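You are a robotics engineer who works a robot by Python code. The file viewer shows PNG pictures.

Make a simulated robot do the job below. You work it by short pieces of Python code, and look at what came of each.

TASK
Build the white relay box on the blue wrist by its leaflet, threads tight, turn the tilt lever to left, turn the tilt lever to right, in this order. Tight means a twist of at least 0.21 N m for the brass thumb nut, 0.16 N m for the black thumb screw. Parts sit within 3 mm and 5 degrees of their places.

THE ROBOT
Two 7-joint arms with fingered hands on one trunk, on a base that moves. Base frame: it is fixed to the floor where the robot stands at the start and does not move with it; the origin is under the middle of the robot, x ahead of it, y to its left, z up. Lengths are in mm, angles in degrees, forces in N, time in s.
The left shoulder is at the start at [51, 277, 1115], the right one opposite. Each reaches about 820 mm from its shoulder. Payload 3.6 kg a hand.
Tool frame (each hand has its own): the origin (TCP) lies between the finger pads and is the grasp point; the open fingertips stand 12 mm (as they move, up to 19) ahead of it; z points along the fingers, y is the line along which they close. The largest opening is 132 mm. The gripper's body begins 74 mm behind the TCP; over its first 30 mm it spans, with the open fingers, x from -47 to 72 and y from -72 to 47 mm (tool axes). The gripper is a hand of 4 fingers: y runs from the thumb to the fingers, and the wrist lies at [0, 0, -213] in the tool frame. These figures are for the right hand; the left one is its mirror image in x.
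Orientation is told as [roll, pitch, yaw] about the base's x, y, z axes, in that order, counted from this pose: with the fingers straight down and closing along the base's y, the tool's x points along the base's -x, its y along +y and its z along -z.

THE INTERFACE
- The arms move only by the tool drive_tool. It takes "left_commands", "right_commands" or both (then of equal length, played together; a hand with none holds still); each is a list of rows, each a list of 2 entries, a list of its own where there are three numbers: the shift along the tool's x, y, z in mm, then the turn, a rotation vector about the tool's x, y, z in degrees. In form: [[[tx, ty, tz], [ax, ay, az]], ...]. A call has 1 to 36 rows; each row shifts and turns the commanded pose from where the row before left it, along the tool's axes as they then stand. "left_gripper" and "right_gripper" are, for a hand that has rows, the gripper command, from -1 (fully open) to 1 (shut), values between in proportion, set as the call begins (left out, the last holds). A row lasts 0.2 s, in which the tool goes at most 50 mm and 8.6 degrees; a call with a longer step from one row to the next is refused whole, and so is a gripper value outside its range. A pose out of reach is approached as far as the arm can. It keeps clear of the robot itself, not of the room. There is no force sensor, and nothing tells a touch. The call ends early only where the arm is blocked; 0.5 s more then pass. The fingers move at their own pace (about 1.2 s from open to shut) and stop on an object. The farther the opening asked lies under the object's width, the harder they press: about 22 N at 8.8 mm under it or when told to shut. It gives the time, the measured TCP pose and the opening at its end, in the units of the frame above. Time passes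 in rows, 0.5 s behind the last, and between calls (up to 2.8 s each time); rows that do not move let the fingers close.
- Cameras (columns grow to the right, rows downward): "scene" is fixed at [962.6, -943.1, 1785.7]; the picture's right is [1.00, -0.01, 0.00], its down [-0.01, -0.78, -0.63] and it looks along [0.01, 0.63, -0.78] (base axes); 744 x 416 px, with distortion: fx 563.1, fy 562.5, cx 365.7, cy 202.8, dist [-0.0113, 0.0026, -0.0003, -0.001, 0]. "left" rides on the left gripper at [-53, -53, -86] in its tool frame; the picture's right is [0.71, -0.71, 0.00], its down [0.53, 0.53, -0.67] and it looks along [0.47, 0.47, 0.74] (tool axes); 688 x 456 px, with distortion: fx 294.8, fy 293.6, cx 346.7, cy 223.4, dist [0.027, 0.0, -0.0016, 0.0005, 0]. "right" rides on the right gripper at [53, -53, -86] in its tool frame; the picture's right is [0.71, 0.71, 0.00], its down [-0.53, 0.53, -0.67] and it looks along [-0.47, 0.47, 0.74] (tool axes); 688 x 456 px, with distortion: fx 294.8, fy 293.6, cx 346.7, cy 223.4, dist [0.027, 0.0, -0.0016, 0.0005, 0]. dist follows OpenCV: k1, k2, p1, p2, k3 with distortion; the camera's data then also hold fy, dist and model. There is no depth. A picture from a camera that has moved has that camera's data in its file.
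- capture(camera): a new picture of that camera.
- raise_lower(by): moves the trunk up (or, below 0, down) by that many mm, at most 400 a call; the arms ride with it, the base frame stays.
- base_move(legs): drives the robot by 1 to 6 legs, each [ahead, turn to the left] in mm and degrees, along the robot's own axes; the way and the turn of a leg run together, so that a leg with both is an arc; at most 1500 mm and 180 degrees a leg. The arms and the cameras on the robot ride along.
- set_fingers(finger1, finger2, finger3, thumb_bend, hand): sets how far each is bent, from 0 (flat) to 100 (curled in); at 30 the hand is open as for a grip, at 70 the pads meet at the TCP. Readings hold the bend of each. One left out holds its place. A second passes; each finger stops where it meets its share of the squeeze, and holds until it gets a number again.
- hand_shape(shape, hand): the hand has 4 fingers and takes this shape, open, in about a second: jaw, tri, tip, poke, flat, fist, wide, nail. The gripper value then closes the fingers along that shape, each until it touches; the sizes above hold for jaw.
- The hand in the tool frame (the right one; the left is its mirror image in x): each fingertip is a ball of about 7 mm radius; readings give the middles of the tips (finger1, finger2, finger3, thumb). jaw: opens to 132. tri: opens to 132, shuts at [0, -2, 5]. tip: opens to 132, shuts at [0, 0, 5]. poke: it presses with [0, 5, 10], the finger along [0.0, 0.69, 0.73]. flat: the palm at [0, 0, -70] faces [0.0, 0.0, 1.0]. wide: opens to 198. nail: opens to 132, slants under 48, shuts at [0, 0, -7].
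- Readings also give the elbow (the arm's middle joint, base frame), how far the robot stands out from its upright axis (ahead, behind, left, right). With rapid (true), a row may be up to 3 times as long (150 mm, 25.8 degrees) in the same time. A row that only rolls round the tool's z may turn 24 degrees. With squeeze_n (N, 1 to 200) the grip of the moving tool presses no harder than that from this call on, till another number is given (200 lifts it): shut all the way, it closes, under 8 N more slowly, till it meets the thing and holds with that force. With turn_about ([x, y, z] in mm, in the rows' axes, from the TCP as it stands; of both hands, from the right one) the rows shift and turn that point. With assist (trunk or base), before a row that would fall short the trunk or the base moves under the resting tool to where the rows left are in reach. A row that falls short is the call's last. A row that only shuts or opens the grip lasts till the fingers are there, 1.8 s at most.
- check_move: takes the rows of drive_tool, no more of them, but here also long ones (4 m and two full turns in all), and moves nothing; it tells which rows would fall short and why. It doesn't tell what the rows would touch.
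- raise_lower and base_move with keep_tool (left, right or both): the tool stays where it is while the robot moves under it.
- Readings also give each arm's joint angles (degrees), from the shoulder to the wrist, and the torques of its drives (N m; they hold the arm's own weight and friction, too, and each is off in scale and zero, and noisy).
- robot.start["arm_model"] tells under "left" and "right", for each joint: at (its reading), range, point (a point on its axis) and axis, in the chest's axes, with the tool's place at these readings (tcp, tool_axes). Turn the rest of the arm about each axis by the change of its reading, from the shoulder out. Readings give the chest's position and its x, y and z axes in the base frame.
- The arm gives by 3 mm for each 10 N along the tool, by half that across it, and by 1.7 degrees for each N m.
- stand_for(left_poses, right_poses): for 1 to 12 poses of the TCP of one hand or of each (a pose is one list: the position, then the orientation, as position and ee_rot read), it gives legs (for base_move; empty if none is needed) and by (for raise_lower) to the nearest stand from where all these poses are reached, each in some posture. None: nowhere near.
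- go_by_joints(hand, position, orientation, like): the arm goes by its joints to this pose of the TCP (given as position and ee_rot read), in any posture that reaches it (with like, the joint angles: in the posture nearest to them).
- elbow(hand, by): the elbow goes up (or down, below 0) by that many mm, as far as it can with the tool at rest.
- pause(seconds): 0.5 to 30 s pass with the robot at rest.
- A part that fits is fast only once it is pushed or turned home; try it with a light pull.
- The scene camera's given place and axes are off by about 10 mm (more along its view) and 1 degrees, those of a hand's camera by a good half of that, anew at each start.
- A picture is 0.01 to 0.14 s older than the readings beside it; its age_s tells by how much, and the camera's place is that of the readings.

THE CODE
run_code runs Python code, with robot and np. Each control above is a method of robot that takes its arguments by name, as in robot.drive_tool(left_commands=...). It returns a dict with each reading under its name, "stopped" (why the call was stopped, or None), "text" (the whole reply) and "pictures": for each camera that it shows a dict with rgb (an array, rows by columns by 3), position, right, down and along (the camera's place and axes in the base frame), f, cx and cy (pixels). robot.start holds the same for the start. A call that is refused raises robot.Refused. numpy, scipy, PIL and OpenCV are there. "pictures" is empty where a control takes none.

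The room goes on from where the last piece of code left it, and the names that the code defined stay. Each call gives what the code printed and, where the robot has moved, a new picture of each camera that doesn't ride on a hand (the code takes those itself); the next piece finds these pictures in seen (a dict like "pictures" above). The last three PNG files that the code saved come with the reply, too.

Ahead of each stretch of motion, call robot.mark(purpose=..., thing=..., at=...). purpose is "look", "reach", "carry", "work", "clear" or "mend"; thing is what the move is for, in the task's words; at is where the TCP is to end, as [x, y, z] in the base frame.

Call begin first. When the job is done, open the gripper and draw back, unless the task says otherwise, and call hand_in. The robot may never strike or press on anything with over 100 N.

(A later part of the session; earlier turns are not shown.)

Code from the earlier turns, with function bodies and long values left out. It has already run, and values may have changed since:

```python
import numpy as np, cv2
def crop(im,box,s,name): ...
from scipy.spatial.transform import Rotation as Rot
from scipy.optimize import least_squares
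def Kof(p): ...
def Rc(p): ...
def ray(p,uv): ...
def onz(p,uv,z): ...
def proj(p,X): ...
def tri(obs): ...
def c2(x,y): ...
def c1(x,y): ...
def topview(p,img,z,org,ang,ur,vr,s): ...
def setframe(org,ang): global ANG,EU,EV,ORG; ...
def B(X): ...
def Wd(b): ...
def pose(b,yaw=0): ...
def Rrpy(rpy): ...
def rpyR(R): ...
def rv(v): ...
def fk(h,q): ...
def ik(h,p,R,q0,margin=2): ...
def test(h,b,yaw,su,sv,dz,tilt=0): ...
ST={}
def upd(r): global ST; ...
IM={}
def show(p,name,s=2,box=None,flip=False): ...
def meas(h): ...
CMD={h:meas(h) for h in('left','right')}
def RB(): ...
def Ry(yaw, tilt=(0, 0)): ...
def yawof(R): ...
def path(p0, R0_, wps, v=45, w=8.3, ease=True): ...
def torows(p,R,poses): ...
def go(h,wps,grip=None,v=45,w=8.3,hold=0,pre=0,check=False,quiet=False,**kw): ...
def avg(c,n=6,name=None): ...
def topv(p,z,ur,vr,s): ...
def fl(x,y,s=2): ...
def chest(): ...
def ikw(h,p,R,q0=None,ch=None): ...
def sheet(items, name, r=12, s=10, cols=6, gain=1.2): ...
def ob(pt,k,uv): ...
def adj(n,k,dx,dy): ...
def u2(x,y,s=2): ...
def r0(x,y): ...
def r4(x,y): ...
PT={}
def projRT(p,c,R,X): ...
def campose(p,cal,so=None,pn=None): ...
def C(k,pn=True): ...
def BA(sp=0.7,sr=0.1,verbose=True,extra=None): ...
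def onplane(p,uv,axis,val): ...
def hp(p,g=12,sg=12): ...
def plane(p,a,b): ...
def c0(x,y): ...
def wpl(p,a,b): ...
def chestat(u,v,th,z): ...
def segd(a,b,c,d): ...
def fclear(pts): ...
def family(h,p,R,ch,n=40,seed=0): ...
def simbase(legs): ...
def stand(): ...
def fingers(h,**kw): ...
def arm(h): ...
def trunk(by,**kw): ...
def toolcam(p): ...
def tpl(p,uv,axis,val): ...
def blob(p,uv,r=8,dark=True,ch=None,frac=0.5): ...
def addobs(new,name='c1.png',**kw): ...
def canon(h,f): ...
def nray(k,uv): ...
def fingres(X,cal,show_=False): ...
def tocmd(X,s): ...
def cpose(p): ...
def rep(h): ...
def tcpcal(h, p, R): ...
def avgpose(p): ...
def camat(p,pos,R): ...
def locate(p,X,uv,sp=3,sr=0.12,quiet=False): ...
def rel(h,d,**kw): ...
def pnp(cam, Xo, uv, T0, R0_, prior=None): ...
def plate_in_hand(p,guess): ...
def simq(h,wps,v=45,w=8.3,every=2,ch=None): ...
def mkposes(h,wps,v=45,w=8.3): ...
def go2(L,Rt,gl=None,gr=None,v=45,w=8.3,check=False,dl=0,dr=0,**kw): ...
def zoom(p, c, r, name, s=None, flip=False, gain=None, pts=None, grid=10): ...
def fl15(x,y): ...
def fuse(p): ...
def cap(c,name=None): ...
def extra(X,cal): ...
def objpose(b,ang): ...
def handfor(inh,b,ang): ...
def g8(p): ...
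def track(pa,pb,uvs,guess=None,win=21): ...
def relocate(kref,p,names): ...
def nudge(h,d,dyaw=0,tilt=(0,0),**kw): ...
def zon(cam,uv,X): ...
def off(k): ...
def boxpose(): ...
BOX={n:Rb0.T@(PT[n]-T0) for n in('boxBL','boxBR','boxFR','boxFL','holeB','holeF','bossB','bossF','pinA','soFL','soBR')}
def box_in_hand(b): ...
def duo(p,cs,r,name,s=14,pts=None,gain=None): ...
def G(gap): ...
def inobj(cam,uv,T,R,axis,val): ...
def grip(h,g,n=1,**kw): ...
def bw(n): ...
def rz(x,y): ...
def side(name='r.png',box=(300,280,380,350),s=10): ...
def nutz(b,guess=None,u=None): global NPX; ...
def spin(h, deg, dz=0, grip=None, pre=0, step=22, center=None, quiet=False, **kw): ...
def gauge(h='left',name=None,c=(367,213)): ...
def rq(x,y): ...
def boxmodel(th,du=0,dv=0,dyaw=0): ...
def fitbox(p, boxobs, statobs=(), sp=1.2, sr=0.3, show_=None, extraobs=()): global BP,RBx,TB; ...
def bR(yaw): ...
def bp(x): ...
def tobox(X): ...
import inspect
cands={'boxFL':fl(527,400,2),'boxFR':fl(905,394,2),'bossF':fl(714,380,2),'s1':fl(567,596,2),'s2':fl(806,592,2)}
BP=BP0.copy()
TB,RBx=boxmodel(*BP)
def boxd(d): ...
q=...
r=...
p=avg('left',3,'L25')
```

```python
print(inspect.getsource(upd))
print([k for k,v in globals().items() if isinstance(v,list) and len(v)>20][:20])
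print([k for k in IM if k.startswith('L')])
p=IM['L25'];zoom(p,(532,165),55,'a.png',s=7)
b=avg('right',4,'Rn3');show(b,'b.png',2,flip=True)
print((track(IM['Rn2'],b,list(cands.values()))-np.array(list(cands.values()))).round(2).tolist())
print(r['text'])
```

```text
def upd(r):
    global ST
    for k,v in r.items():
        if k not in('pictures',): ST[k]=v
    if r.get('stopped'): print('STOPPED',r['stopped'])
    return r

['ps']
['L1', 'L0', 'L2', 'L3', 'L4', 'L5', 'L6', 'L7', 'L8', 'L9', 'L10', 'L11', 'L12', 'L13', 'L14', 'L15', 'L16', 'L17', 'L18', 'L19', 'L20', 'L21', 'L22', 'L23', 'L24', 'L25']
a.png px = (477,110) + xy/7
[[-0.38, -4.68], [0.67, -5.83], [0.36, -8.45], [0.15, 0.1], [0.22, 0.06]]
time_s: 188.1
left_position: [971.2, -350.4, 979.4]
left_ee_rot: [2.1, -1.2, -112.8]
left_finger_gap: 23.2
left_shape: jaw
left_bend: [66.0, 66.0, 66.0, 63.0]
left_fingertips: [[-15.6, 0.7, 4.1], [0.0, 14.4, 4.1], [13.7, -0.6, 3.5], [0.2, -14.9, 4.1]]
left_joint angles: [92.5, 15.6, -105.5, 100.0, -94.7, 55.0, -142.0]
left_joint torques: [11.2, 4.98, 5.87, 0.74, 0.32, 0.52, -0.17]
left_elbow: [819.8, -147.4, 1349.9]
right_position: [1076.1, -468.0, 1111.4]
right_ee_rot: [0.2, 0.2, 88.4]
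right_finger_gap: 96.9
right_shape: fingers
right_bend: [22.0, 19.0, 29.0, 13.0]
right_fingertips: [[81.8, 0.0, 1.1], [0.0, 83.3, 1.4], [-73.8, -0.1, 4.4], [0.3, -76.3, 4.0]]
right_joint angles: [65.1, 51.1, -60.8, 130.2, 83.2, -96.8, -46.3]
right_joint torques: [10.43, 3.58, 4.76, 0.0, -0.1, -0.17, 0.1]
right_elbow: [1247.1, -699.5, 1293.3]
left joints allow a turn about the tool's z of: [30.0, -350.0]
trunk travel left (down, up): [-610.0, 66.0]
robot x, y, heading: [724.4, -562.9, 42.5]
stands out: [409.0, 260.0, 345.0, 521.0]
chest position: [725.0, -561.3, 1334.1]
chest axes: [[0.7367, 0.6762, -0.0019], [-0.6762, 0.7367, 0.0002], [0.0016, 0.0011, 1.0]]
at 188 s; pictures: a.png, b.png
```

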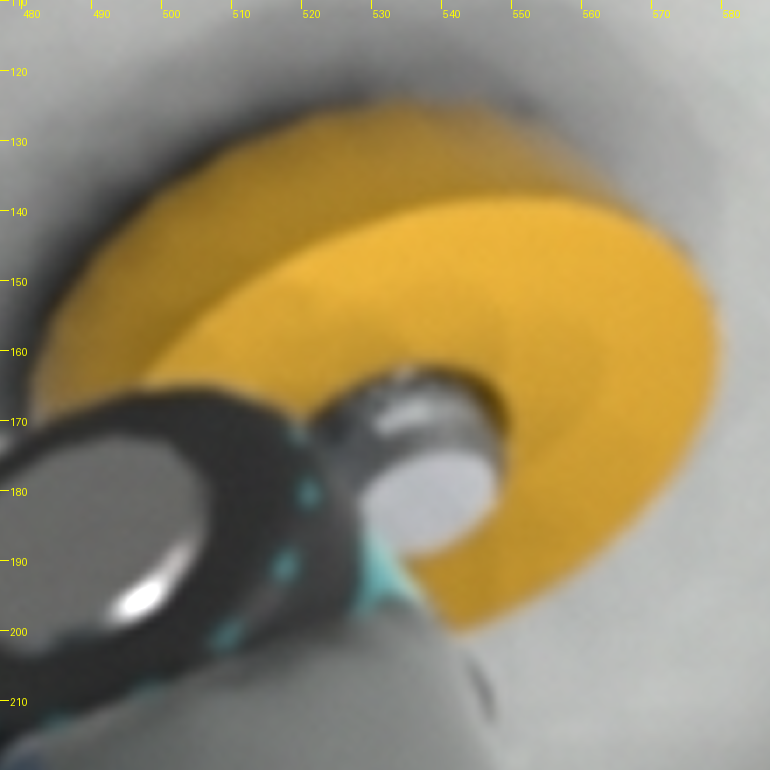

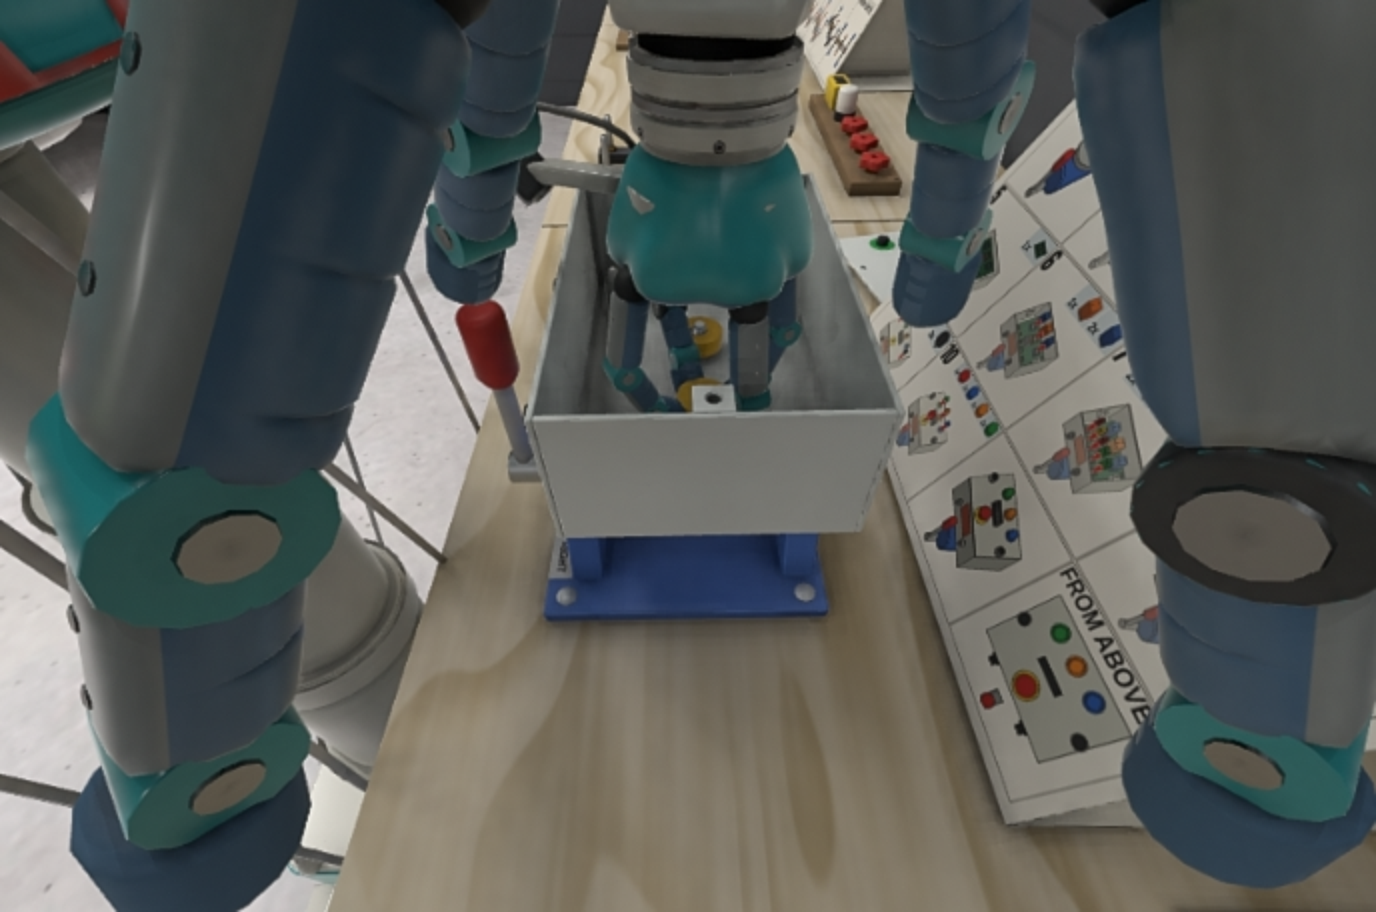

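```python
b=IM['Rn3'];a0=IM['Rn2']
names=['boxFL','boxFR','bossF','wbFR','wbBR']
for key in ('Rn2','Rn3'):
    cm=camat(IM[key],*avgpose(IM[key]));print(key,proj(cm,[bw('boxFL'),bw('boxFR'),bw('bossF'),PT['wbFR'],PT['wbBR']]).round(1).tolist())
sheet([('FL2',a0,cands['boxFL']),('FR2',a0,cands['boxFR']),('boss2',a0,cands['bossF']),('FL3',b,fl(526,417,2)),('FR3',b,fl(904,411,2)),('boss3',b,fl(713,398,2))],'a.png',r=15,s=8)
p=IM['L25']
cm=camat(p,*avgpose(p))
for n in BOX: print(n,proj(cm,bw(n)).round(1))
show(p['rgb']*2,'b.png',2)
```

```text
Rn2 [[424.5, 254.1], [235.6, 258.1], [330.6, 265.0], [403.9, 157.2], [284.8, 159.2]]
Rn3 [[424.3, 254.0], [235.6, 258.0], [330.5, 264.9], [403.9, 157.2], [284.8, 159.2]]
boxBL [[-422181.   186781.4]]
boxBR [[1000.7  411.2]]
boxFR [[276.3 451.3]]
boxFL [[-172.5  271.5]]
holeB [[527.4 147.6]]
holeF [[375.8 194.8]]
bossB [[1445.   236.6]]
bossF [[188.7 397.5]]
pinA [[ 951.4 -160.5]]
soFL [[195.9 153.3]]
soBR [[674.6 253.3]]
pinB [[331.3 331.4]]
at 188 s; pictures: a.png, b.png
```

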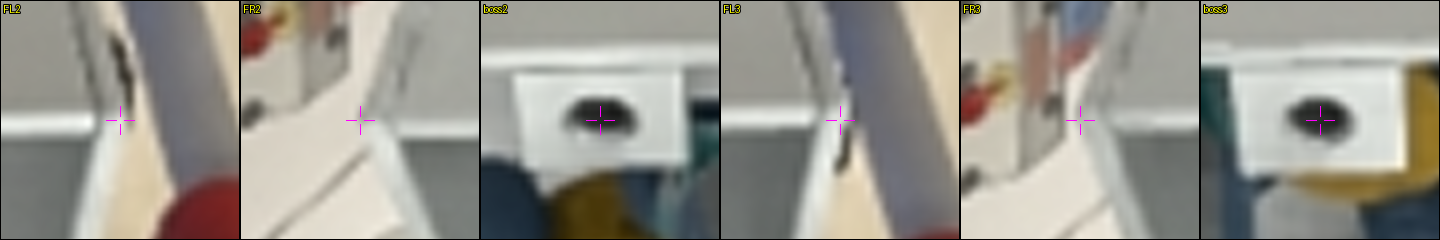

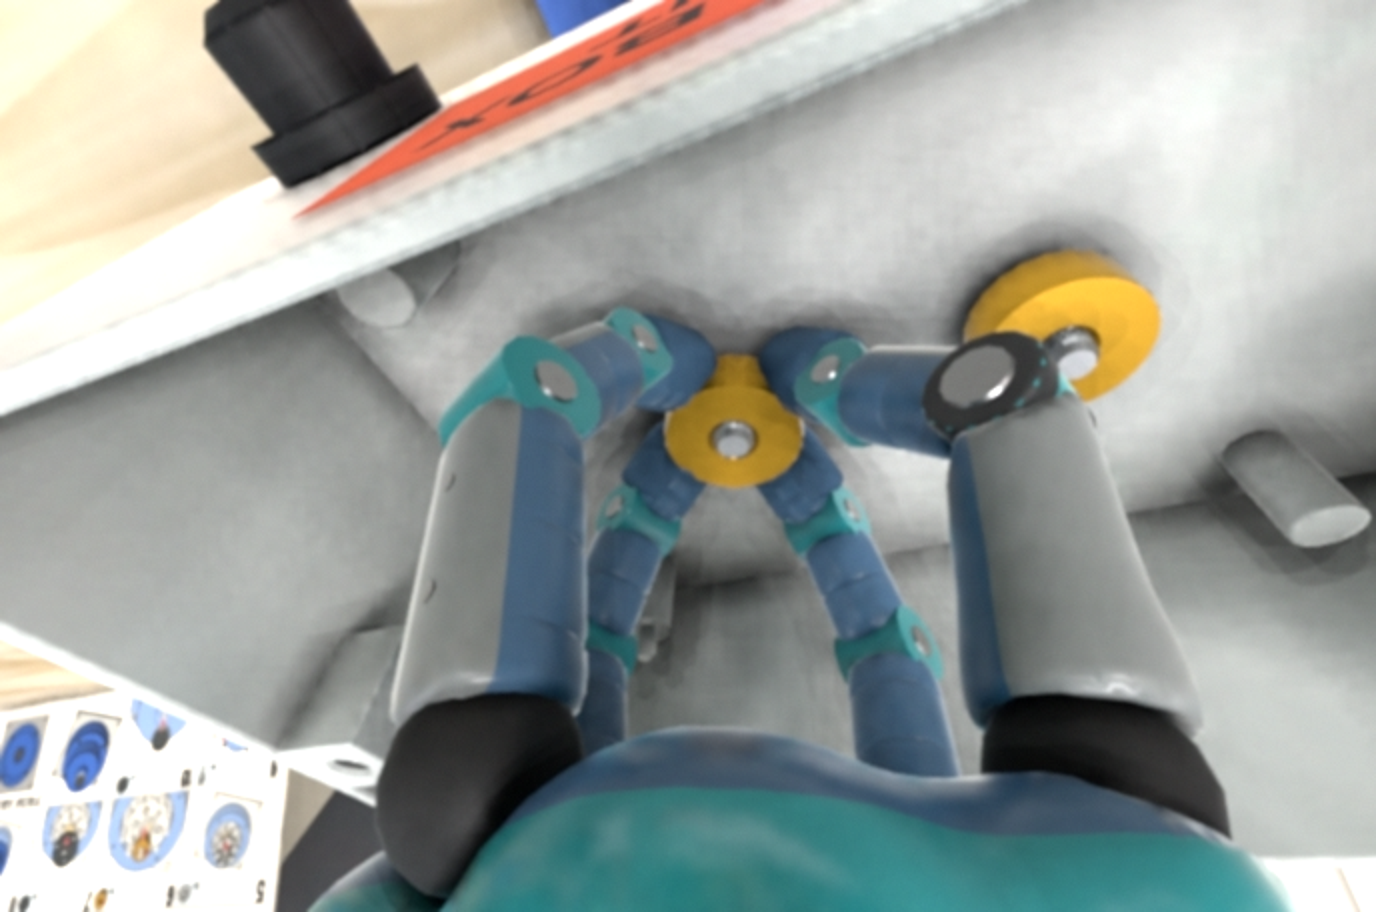

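```python
def tiltfromright(b,guess):
    # the wrist's tilt from the right boss hole, seen by the parked right camera
    global BP,TB,RBx
    q=blob(b,guess,r=7);st=track(IM['Rn2'],b,[cands['s1'],cands['s2']])-np.array([cands['s1'],cands['s2']])
    q0=blob(IM['Rn2'],cands['bossF'],r=7);cm=camat(IM['Rn2'],*avgpose(IM['Rn2']))
    def px(t):
        T,R=boxmodel(t,*BP[1:]);return proj(cm,T+R@BOX['bossF'])[0]
    d=q-st.mean(0)-q0
    s=least_squares(lambda x:px(x[0])-px(-2.4)-d,[0.]);print('boss px',q,'tilt',s.x,'res',s.fun)
    BP[0]=s.x[0];TB,RBx=boxmodel(*BP);return q
qb=tiltfromright(IM['Rn3'],fl(713,398,2))
p=IM['L25']
obs=[('bossF',blob(p,u2(350,766),r=14)),([-30,0.2,-54],(538.0,181.7)),([29.9,0.2,-54],(366.1,222.3)),('soFL',u2(377,297)),('soBR',u2(1330,525))]
pos,R=fitbox(p,obs,sp=2,sr=0.4,show_='a.png')
cm=camat(p,pos,R);print('hand in box',tobox(pos),'axis',RBx.T@R[:,2],'cmd',tobox(CMD['left'][0]))
for nm,uv,x in [('right nut hole',(366.2,218.8),29.9),('left nut hole',(535,175),-30)]:
    o,d=ray(cm,uv);o=tobox(o);d=RBx.T@d
    t=(np.array([x,0.2])-o[:2])@d[:2]/(d[:2]@d[:2]);print(nm,o+t*d)
```

```text
boss px [330.8  256.07] tilt [-0.11] res [-0.25  0.01]
box tilt,du,dv,dyaw [0.1  0.18 0.19 0.24] hand shift [-0.65  0.42  0.42] [-0.45 -0.03  0.19] res [-0.1 -0.1  0.1 -2.   0.9 -0.1 -0.3  0.7 -0.3  0.8]
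hand in box [ 29.79   0.08 -57.38] axis [ 0.05 -0.01 -1.  ] cmd [ 30.51  -1.05 -54.2 ]
right nut hole [ 30.23   0.08 -56.  ]
left nut hole [-30.08   0.16 -56.73]
at 188 s; pictures: a.png
```

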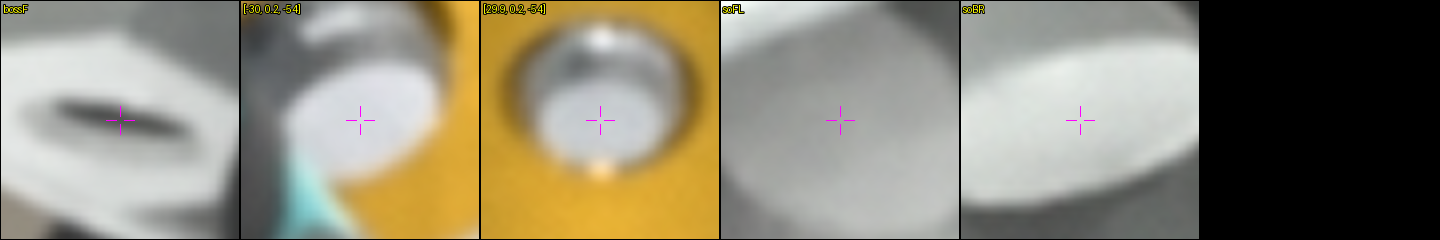

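```python
def circ(cm,T,R,c,r,n=60):
    a=np.linspace(0,2*np.pi,n,endpoint=False);return proj(cm,T+(np.array(c)+np.c_[r*np.cos(a),r*np.sin(a),0*a])@R.T)
P1=np.r_[circ(cm,TB,RBx,[-30,0.2,-58.2],13.05),circ(cm,TB,RBx,[-30,0.2,-58.2],4.6,30),circ(cm,TB,RBx,[-30,0.2,-54],2.9,20)]
zoom(p,(532,165),55,'a.png',s=7,pts=P1)
P2=np.r_[circ(cm,TB,RBx,[30.1,0.1,-56],13.05),circ(cm,TB,RBx,[30.1,0.1,-56],4.6,30),circ(cm,TB,RBx,[30.1,0.1,-54],2.9,20)]
zoom(p,(367,205),45,'b.png',s=8,pts=P2)
```

```text
a.png px = (477,110) + xy/7
b.png px = (322,160) + xy/8
at 188 s; pictures: a.png, b.png
```

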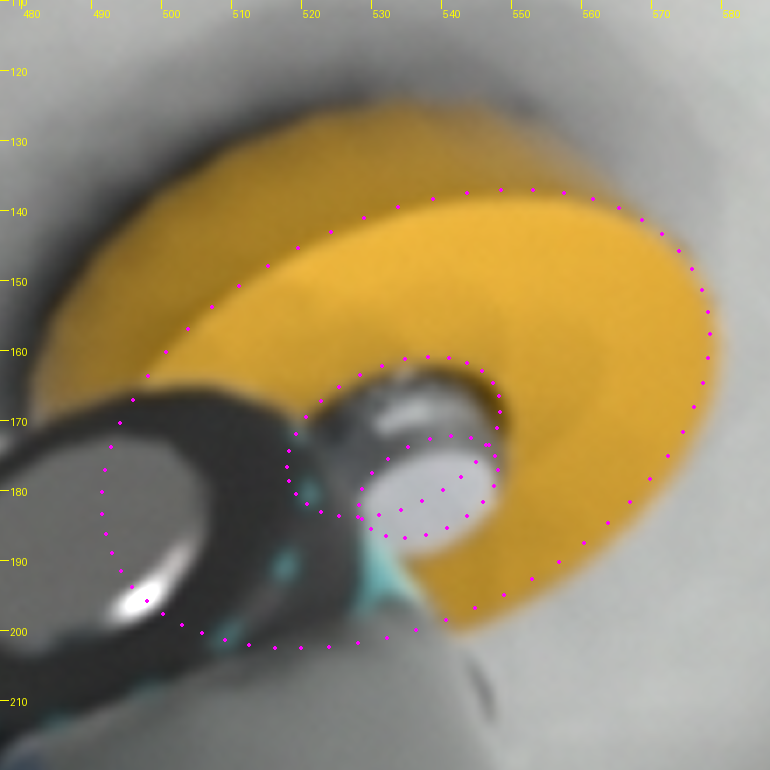

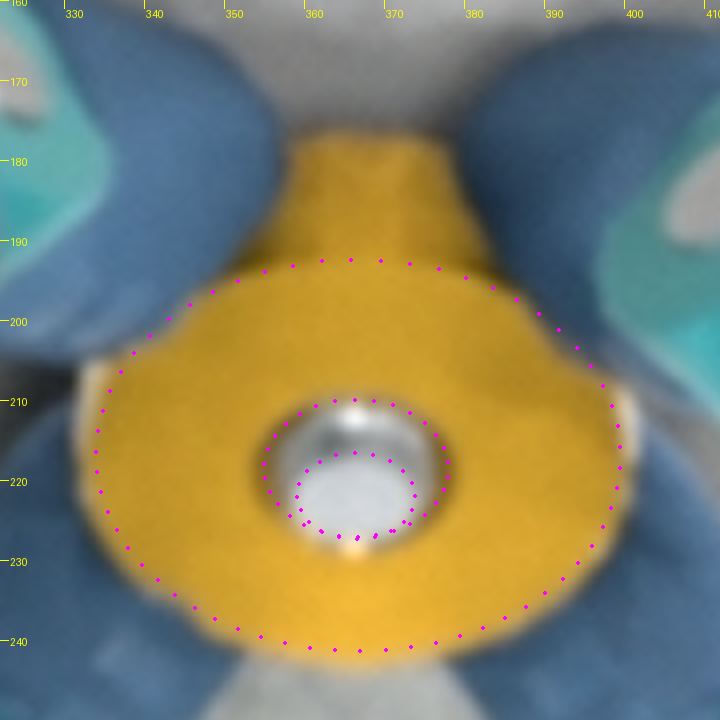

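```python
def drive(h,ps,grip=None,check=False,**kw):
    rows=torows(*CMD[h],ps);a={h+'_commands':rows}
    if check:
        print(robot.check_move(**a)['text']);return
    if grip is not None:a[h+'_gripper']=float(grip)
    r=upd(robot.drive_tool(**a,**kw));CMD[h]=ps[-1]
    ex=[l for l in r['text'].split('\n') if not l.startswith(('left_','right_','time_s','trunk','robot x','stands','chest'))]
    if ex: print('\n'.join(ex))
    rep(h);print('   torque',ST[h+'_joint torques'],'t',r['time_s']);return r
def backswing(h,deg,lift,gap,p1=None,R1=None,step=23,**kw):
    # open, (square up), swing back anticlockwise in an arc that lifts the knuckles over the rim
    p0,R0_=CMD[h];p1=p0 if p1 is None else p1;R1=R0_ if R1 is None else R1
    ps=[(p0,R0_)]
    if np.abs(R1-R0_).max()>1e-6: ps.append((p1+R1@[0,0,-min(lift,6)],R1))
    n=int(np.ceil(deg/step))
    for i in range(1,n+1):
        s=i/n;hgt=lift*min(1,np.sin(np.pi*min(s,1-s)/0.5*0.5*2 if min(s,1-s)<0.25 else np.pi/2))
        ps.append((p1+R1@[0,0,-hgt],R1@rv([0,0,-np.radians(deg*s)])))
    return drive(h,ps,grip=G(gap),**kw)
BP[0]=0.0;TB,RBx=boxmodel(*BP)
p1=Wd(B(CMD['left'][0])+[2.3,-0.05,1.6]);R1=bR(158-315)
print(np.degrees(Rot.from_matrix(CMD['left'][1].T@R1).as_rotvec()))
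robot.mark(purpose='work',thing='brass thumb nut',at=[float(x) for x in p1])
r=backswing('left',315,30,38,p1,R1)
g=gauge(name='b.png');print(ST['left_bend'],ST['left_fingertips'])
p=avg('left',3,'L26');show(p,'a.png',2)
qb=tiltfromright(avg('right',3),qb)
```

```text
[2.27 0.98 0.22]
Traceback (most recent call last):
  File "code104", line 24, in <module>
    r=backswing('left',315,30,38,p1,R1)
  File "code104", line 19, in backswing
    return drive(h,ps,grip=G(gap),**kw)
  File "code104", line 6, in drive
    r=upd(robot.drive_tool(**a,**kw));CMD[h]=ps[-1]
          ~~~~~~~~~~~~~~~~^^^^^^^^^^
Refused: row 3 steps farther than a row can; nothing moved
at 188 s; pictures: scene
```

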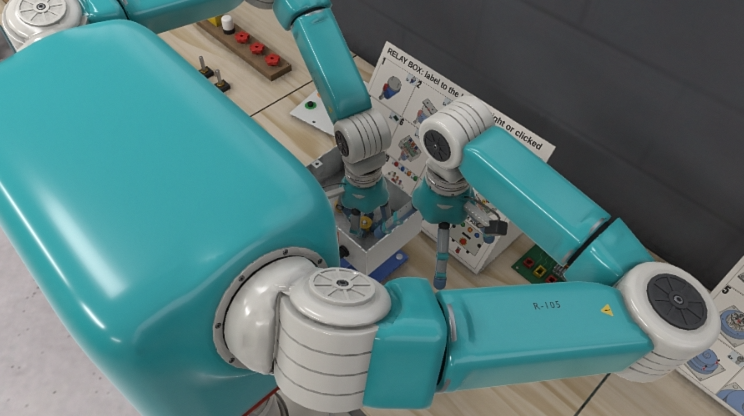

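```python
r=backswing('left',315,30,38,p1,R1,rapid=True)
g=gauge(name='b.png');print(ST['left_bend'],ST['left_fingertips'])
p=avg('left',3,'L26');show(p,'a.png',2)
qb=tiltfromright(avg('right',3),qb)
```

```text
left joints allow a turn about the tool's z of: [340.0, 0.0]
left B [ 29.99  14.6  980.92] yaw 160.3 err [-2.28  0.52 -3.33] rot [-0.18 -0.22  0.23] read [-1.3  1.3 -3. ] gap 38.2 q [  96.   14. -107.   99.  -91.   55.  173.]
   torque [11.11, 5.52, 7.27, 0.46, 0.25, 0.21, -0.1] t 192.6
stud edge 225.0 nut edge 240.0 x 366.9 stud over nut 1.8 mm cmd z 984.2
b.png px = (322,168) + xy/8
[59.0, 59.0, 59.0, 58.0] [[-25.6, -0.5, 5.0], [-0.3, 24.3, 5.2], [25.3, -0.3, 4.9], [0.4, -25.1, 4.5]]
boss px [329.93 255.36] tilt [0.04] res [ 0.62 -0.02]
at 193 s; pictures: scene, b.png, a.png
```

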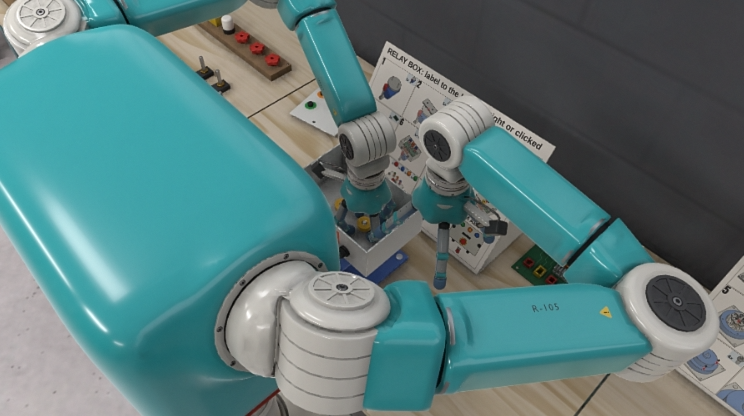

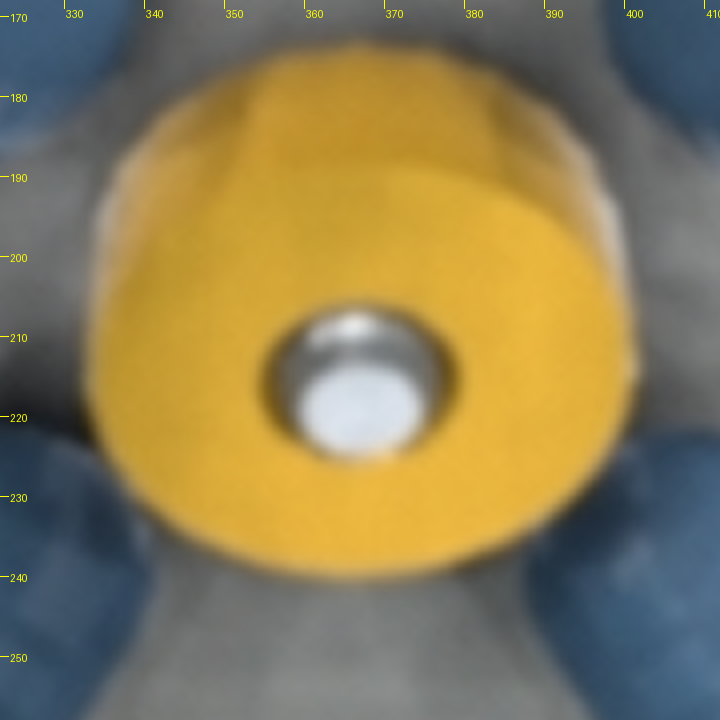

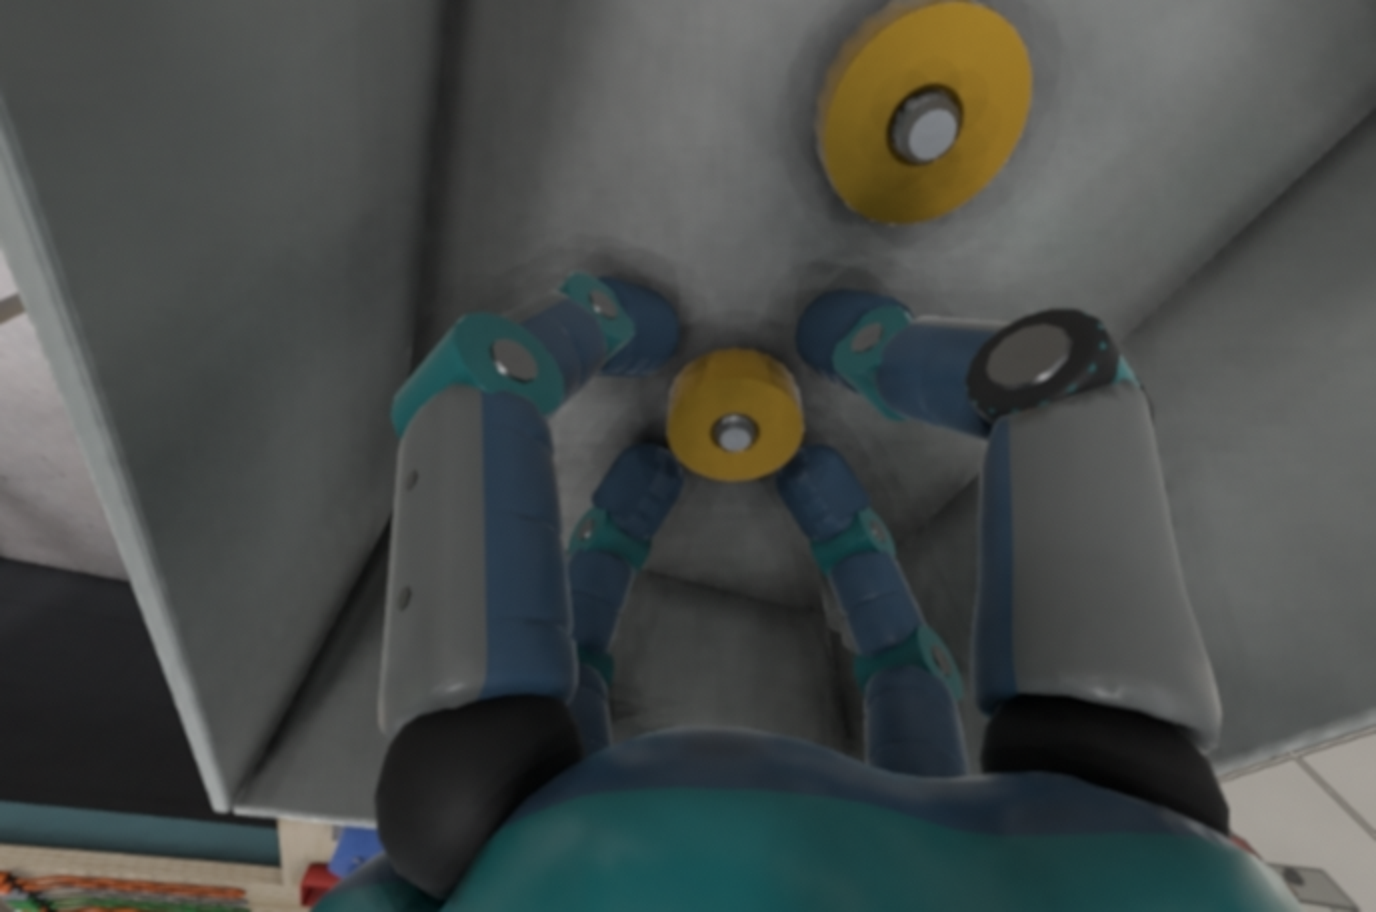

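```python
r=spin('left',-315,-1.1,grip=G(20),pre=1,step=23,squeeze_n=15)
g=gauge(name='b.png');print(ST['left_bend'],ST['left_fingertips'])
qb=tiltfromright(avg('right',3),qb)
if not r.get('stopped') and ST['left_joint torques'][6]>-0.2 and abs(BP[0])<0.6 and 2.4<g<3.5:
    r=backswing('left',313,30,37,rapid=True)
    g=gauge(name='c.png')
```

```text
left joints allow a turn about the tool's z of: [30.0, -310.0]
left B [ 29.94  13.87 978.19] yaw -155.0 err [-2.33 -0.22 -4.96] rot [-0.06  0.3  -0.05] read [-2.5 -0.3 -5. ] gap 25.7 q [  95.   13. -107.   98.  -91.   55. -143.]
   torque [11.32, 4.05, 8.85, 0.18, 0.07, -0.12, -0.15] t 196.8
stud edge 228.2 nut edge 241.0 x 366.4 stud over nut 3.1 mm cmd z 983.1
b.png px = (322,168) + xy/8
[63.0, 64.0, 64.0, 62.0] [[-18.0, 0.8, 4.7], [-0.1, 17.8, 4.4], [17.6, 0.2, 4.0], [-0.1, -17.8, 5.4]]
boss px [329.47 254.97] tilt [0.11] res [ 0.75 -0.02]
left joints allow a turn about the tool's z of: [340.0, 0.0]
left B [ 30.59  15.23 979.89] yaw 158.4 err [-1.68  1.14 -3.26] rot [-0.27 -0.11  0.32] read [-0.5  1.1 -2.7] gap 37.9 q [ 105.    9. -117.   98.  -81.   43.  169.]
   torque [10.39, 6.73, 5.08, -0.23, 0.26, 0.19, -0.1] t 200.9
stud edge 226.2 nut edge 239.2 x 368.1 stud over nut 2.9 mm cmd z 983.1
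c.png px = (322,168) + xy/8
at 201 s; pictures: scene, b.png, c.png
```

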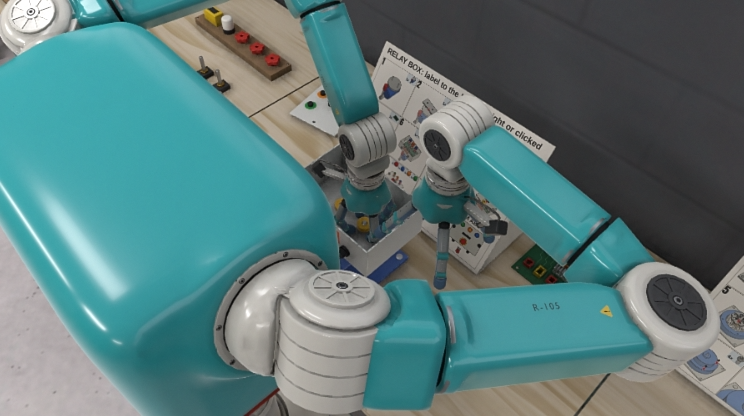

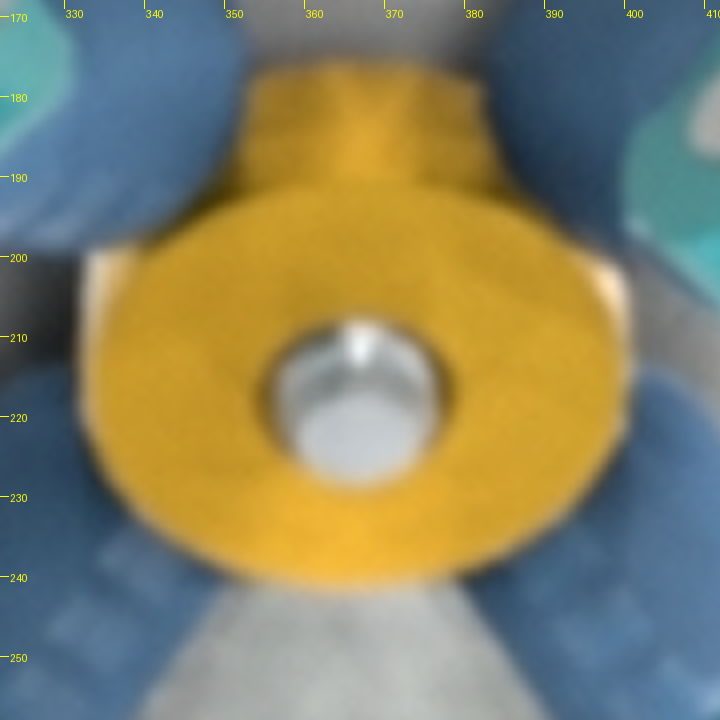

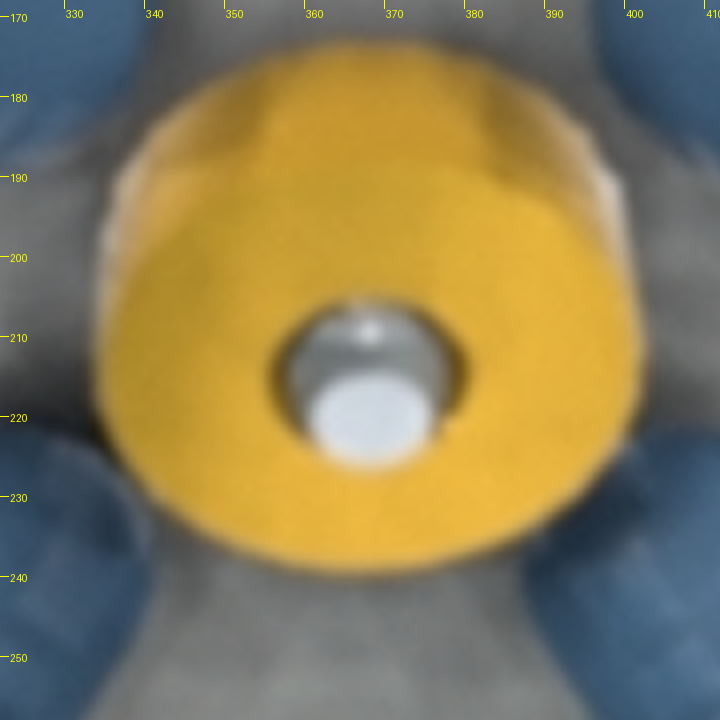

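```python
r=spin('left',-230,-0.6,grip=G(19),pre=1,step=23,squeeze_n=18)
g=gauge(name='b.png');print(ST['left_bend'],ST['left_fingertips'])
for i in range(2):
    if r.get('stopped') or ST['left_joint torques'][6]<-0.22: break
    r=spin('left',-44,-0.1,step=22)
    g=gauge(name='b.png');print(ST['left_bend'],ST['left_fingertips'])
qb=tiltfromright(avg('right',3),qb)
```

```text
left joints allow a turn about the tool's z of: [110.0, -230.0]
left B [ 32.59  14.92 978.37] yaw -72.2 err [ 0.32  0.84 -4.18] rot [-0.19  0.16 -0.21] read [-0.2  0.7 -3.8] gap 22.2 q [  99.   12. -110.   98.  -88.   52.  -60.]
   torque [12.28, 5.61, 6.71, -0.72, -0.09, 0.16, -0.16] t 203.6
stud edge 231.0 nut edge 243.0 x 368.9 stud over nut 3.5 mm cmd z 982.5
b.png px = (322,168) + xy/8
[66.0, 66.0, 65.0, 64.0] [[-14.7, 0.0, 4.4], [0.0, 14.0, 3.5], [15.8, -0.4, 4.6], [-0.4, -14.8, 3.9]]
left joints allow a turn about the tool's z of: [60.0, -270.0]
left B [ 31.37  14.39 978.97] yaw -116.1 err [-0.9   0.31 -3.48] rot [-0.23  0.26 -0.15] read [-0.4  0.7 -3.3] gap 21.3 q [  98.   13. -109.   98.  -89.   53. -104.]
   torque [12.05, 6.66, 6.57, 0.24, 0.15, 0.34, -0.09] t 204.6
stud edge 228.5 nut edge 240.2 x 366.9 stud over nut 3.7 mm cmd z 982.4
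b.png px = (322,168) + xy/8
[65.0, 66.0, 66.0, 64.0] [[-14.9, -0.4, 4.1], [0.0, 14.9, 4.3], [14.6, 0.0, 3.8], [-0.4, -14.8, 3.9]]
left joints allow a turn about the tool's z of: [20.0, -320.0]
left B [ 31.55  14.3  978.76] yaw -160.1 err [-0.71  0.21 -3.59] rot [ 0.11 -0.12 -0.15] read [-0.2  0.6 -3.3] gap 20.5 q [  98.   13. -109.   99.  -89.   53. -148.]
   torque [9.83, 5.18, 3.89, 0.25, 0.19, 0.44, -0.14] t 205.6
stud edge 229.5 nut edge 240.2 x 363.6 stud over nut 4.3 mm cmd z 982.3
b.png px = (322,168) + xy/8
[65.0, 65.0, 66.0, 64.0] [[-16.8, -0.2, 5.5], [-0.6, 16.2, 4.7], [14.7, 0.6, 4.2], [-0.4, -14.8, 3.9]]
boss px [331.76 249.76] tilt [1.44] res [-1.58  0.04]
at 207 s; pictures: scene, b.png
```

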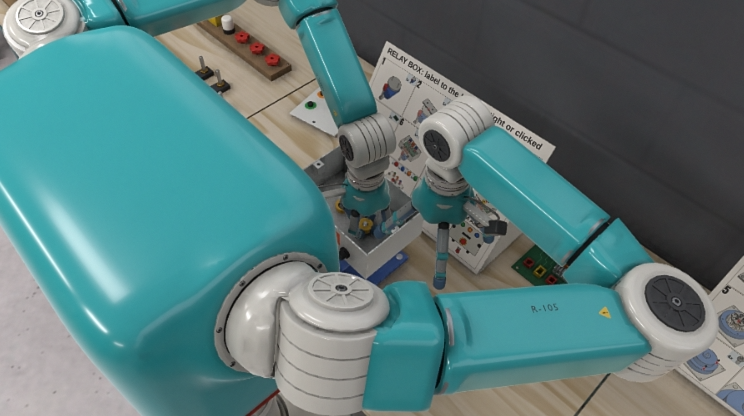

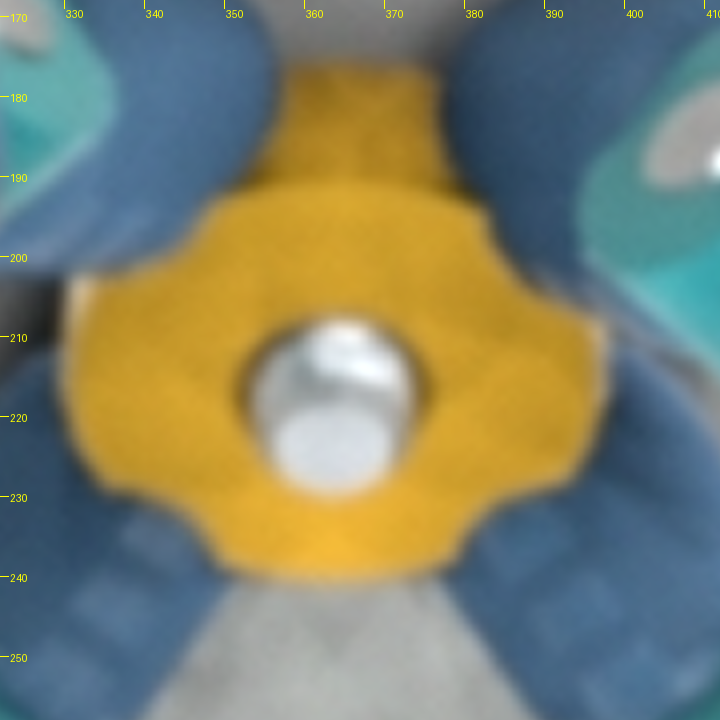

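```python
b=avg('right',4,'Rn4');show(b['rgb']*1.3,'b.png',5,(220,200,440,380),flip=True)
print((track(IM['Rn3'],b,[fl(526,417,2),fl(904,411,2),fl(713,398,2),fl(600,414,2),cands['s1'],cands['s2']])-np.array([fl(526,417,2),fl(904,411,2),fl(713,398,2),fl(600,414,2),cands['s1'],cands['s2']])).round(2).tolist())
p=avg('left',4,'L27');show(p['rgb']*1.6,'a.png',2)
```

```text
[[0.33, -3.11], [0.67, -1.45], [1.19, -7.77], [1.38, -7.96], [-0.25, -0.19], [-0.22, -0.26]]
at 211 s; pictures: b.png, a.png
```

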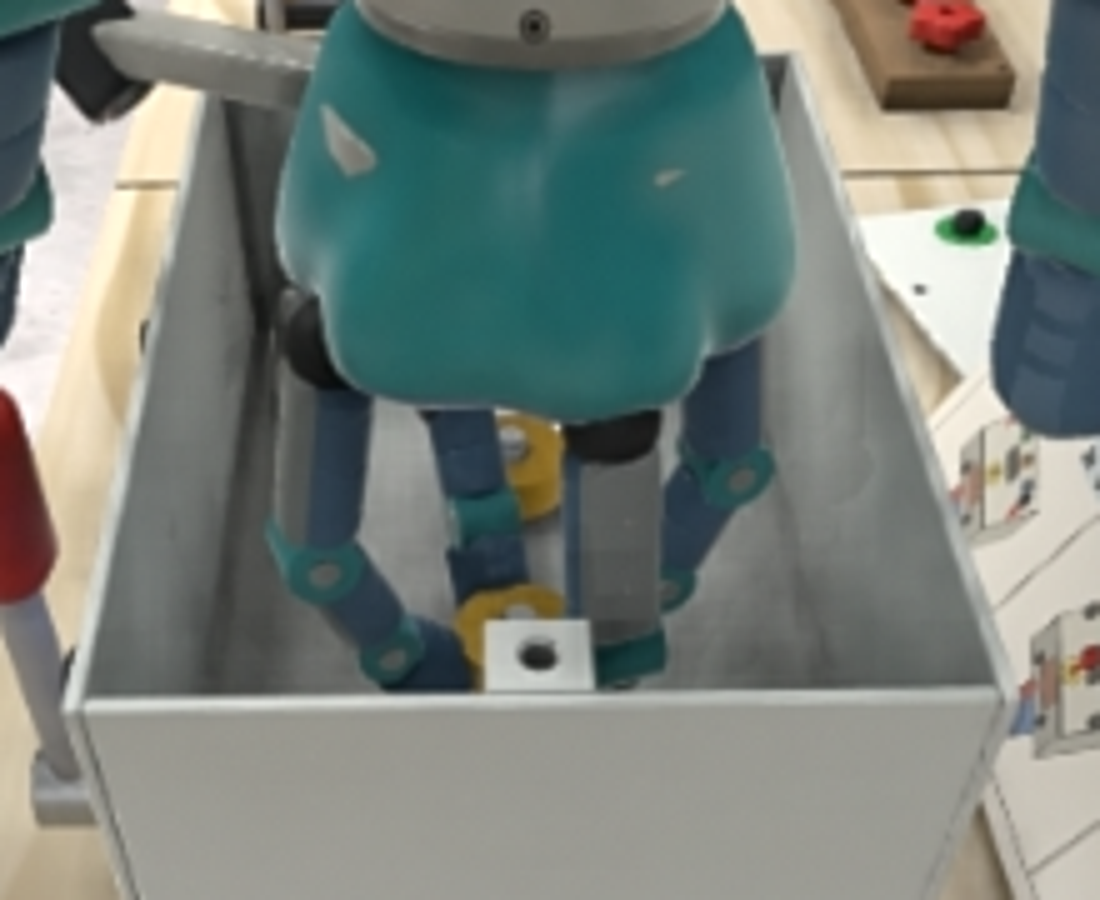

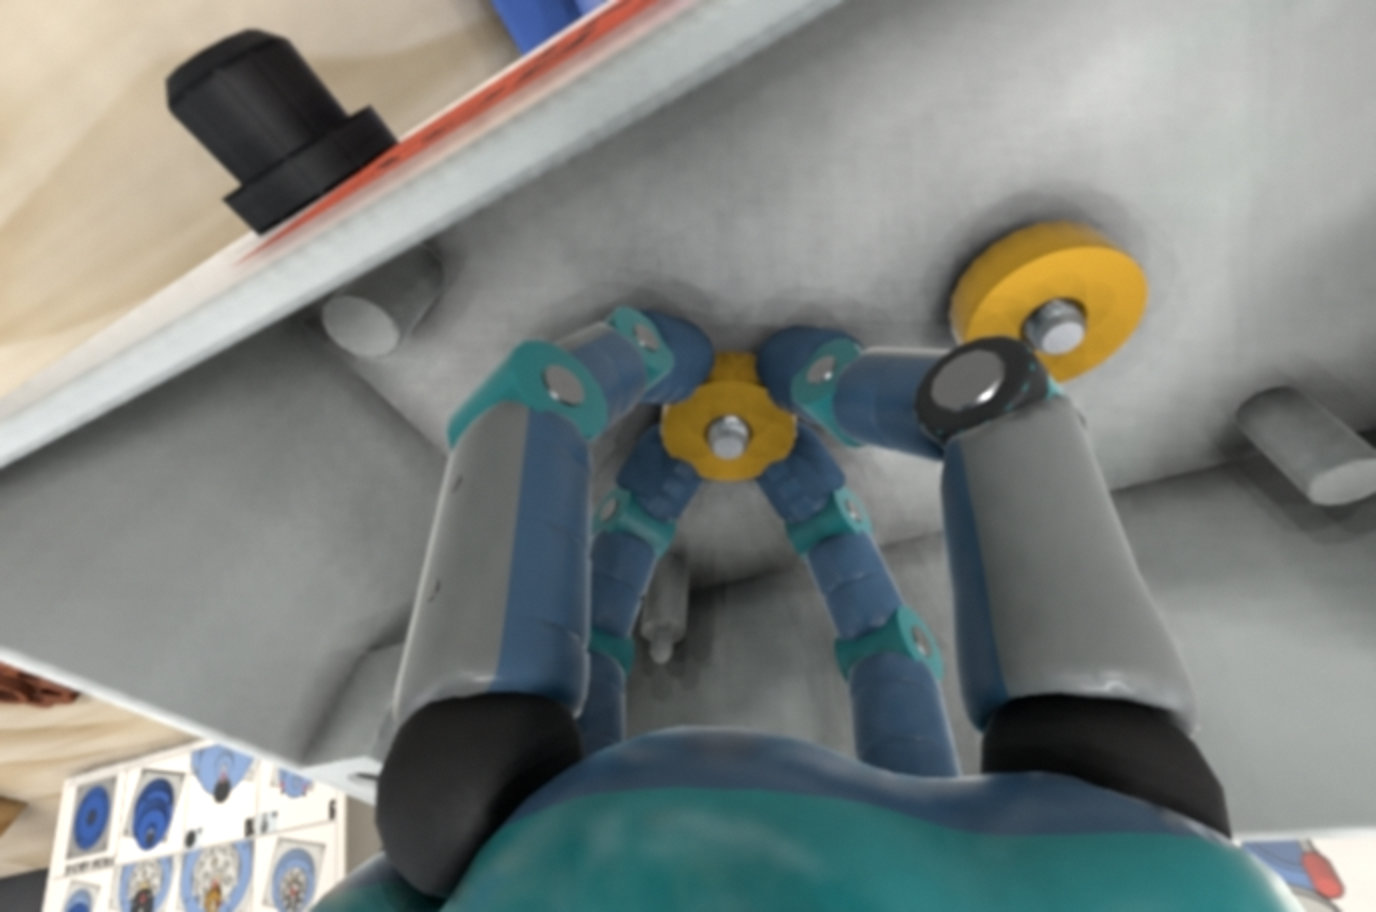

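```python
p=IM['L27'];BP[0]=1.7;BPS=np.array([0.3,0.4,0.4,0.4])
obs=[('pinB',u2(661,657)),([-30,0.2,-54],u2(1063,336)),([29.9,0.2,-54],(363.5,223.7)),('soFL',u2(360,326)),('soBR',u2(1348,481))]
pos,R=fitbox(p,obs,sp=2,sr=0.4,show_='a.png')
cm=camat(p,pos,R);print('hand in box',tobox(pos),'axis',RBx.T@R[:,2],'cmd',tobox(CMD['left'][0]),'read',tobox(avgpose(p)[0]))
P2=np.r_[circ(cm,TB,RBx,[30.1,0.1,-58.2],13.5),circ(cm,TB,RBx,[30.1,0.1,-58.2],4.8,30),circ(cm,TB,RBx,[30.1,0.1,-54],2.9,20)]
zoom(p,(367,205),45,'b.png',s=8,pts=P2)
P1=np.r_[circ(cm,TB,RBx,[-30,0.2,-58.2],13.5),circ(cm,TB,RBx,[-30,0.2,-58.2],4.8,30),circ(cm,TB,RBx,[-30,0.2,-54],2.9,20)]
zoom(p,(527,155),55,'c.png',s=7,pts=P1)
```

```text
box tilt,du,dv,dyaw [ 1.61  0.23  0.14 -0.16] hand shift [-1.38  1.18  0.12] [0.22 0.14 0.37] res [-1.1  0.   0.2 -1.4  0.  -1.4  0.3  2.1 -0.   0.8]
hand in box [ 28.4    0.61 -57.36] axis [ 0.03  0.   -1.  ] cmd [ 30.35  -0.92 -53.66] read [ 29.75  -0.6  -57.44]
b.png px = (322,160) + xy/8
c.png px = (472,100) + xy/7
at 211 s; pictures: a.png, b.png, c.png
```

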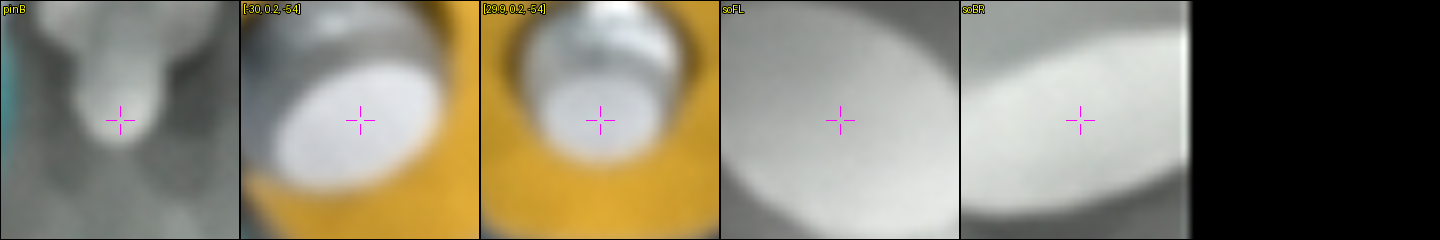

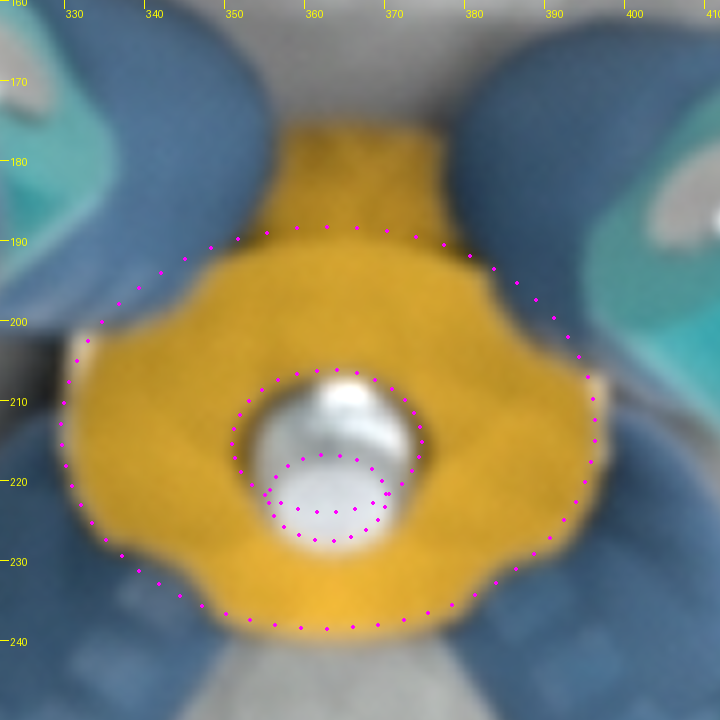

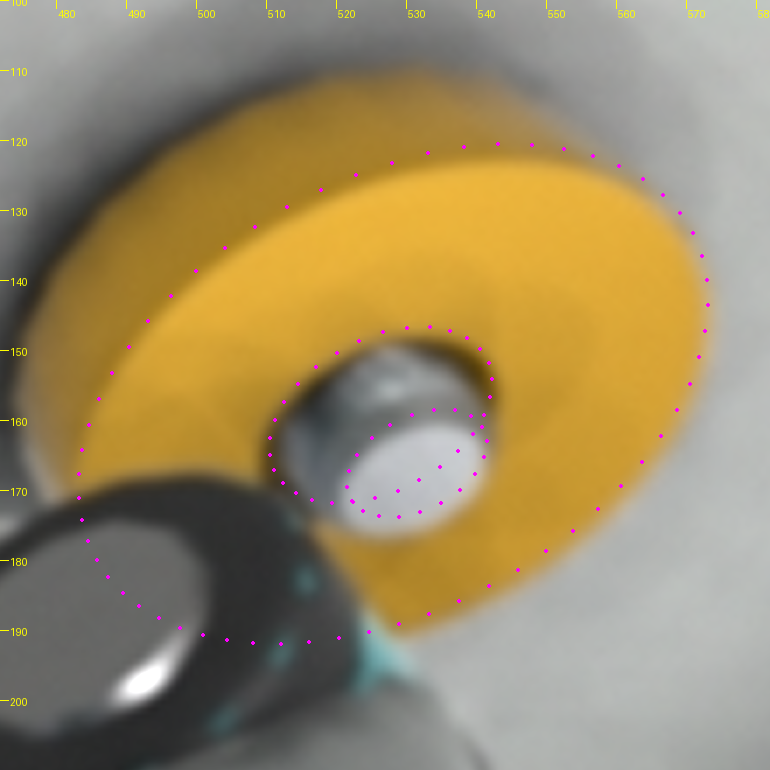

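```python
BP[3]=0.2;TB,RBx=boxmodel(*BP)
p1=Wd(B(CMD['left'][0])+[2.5,-0.8,0.0]);R1=bR(-162)
print(np.degrees(Rot.from_matrix(CMD['left'][1].T@R1).as_rotvec()))
robot.mark(purpose='work',thing='brass thumb nut',at=[float(x) for x in p1])
r=backswing('left',132,14,36,p1,R1,rapid=True)
g=gauge(name='b.png');print(ST['left_bend'],ST['left_fingertips'])
p=avg('left',3,'L28');show(p['rgb']*1.5,'a.png',2)
qb=tiltfromright(avg('right',3),qb)
```

```text
[1.53 0.5  0.04]
left joints allow a turn about the tool's z of: [150.0, -130.0]
left B [ 34.82  15.67 978.3 ] yaw -27.8 err [ 0.05  2.38 -4.05] rot [0.05 0.05 0.14] read [-0.8  1.7 -3.1] gap 35.6 q [ 102.   10. -113.   97.  -84.   50.  -16.]
   torque [9.86, 5.1, 5.39, 0.38, 0.32, 0.17, -0.06] t 213.8
stud edge 230.2 nut edge 241.0 x 367.4 stud over nut 4.3 mm cmd z 982.3
b.png px = (322,168) + xy/8
[59.0, 59.0, 59.0, 59.0] [[-24.6, 0.3, 5.5], [0.4, 25.5, 5.3], [25.2, -0.1, 4.8], [0.2, -24.9, 4.7]]
boss px [332.1  248.07] tilt [1.92] res [-2.01  0.05]
at 214 s; pictures: scene, b.png, a.png
```

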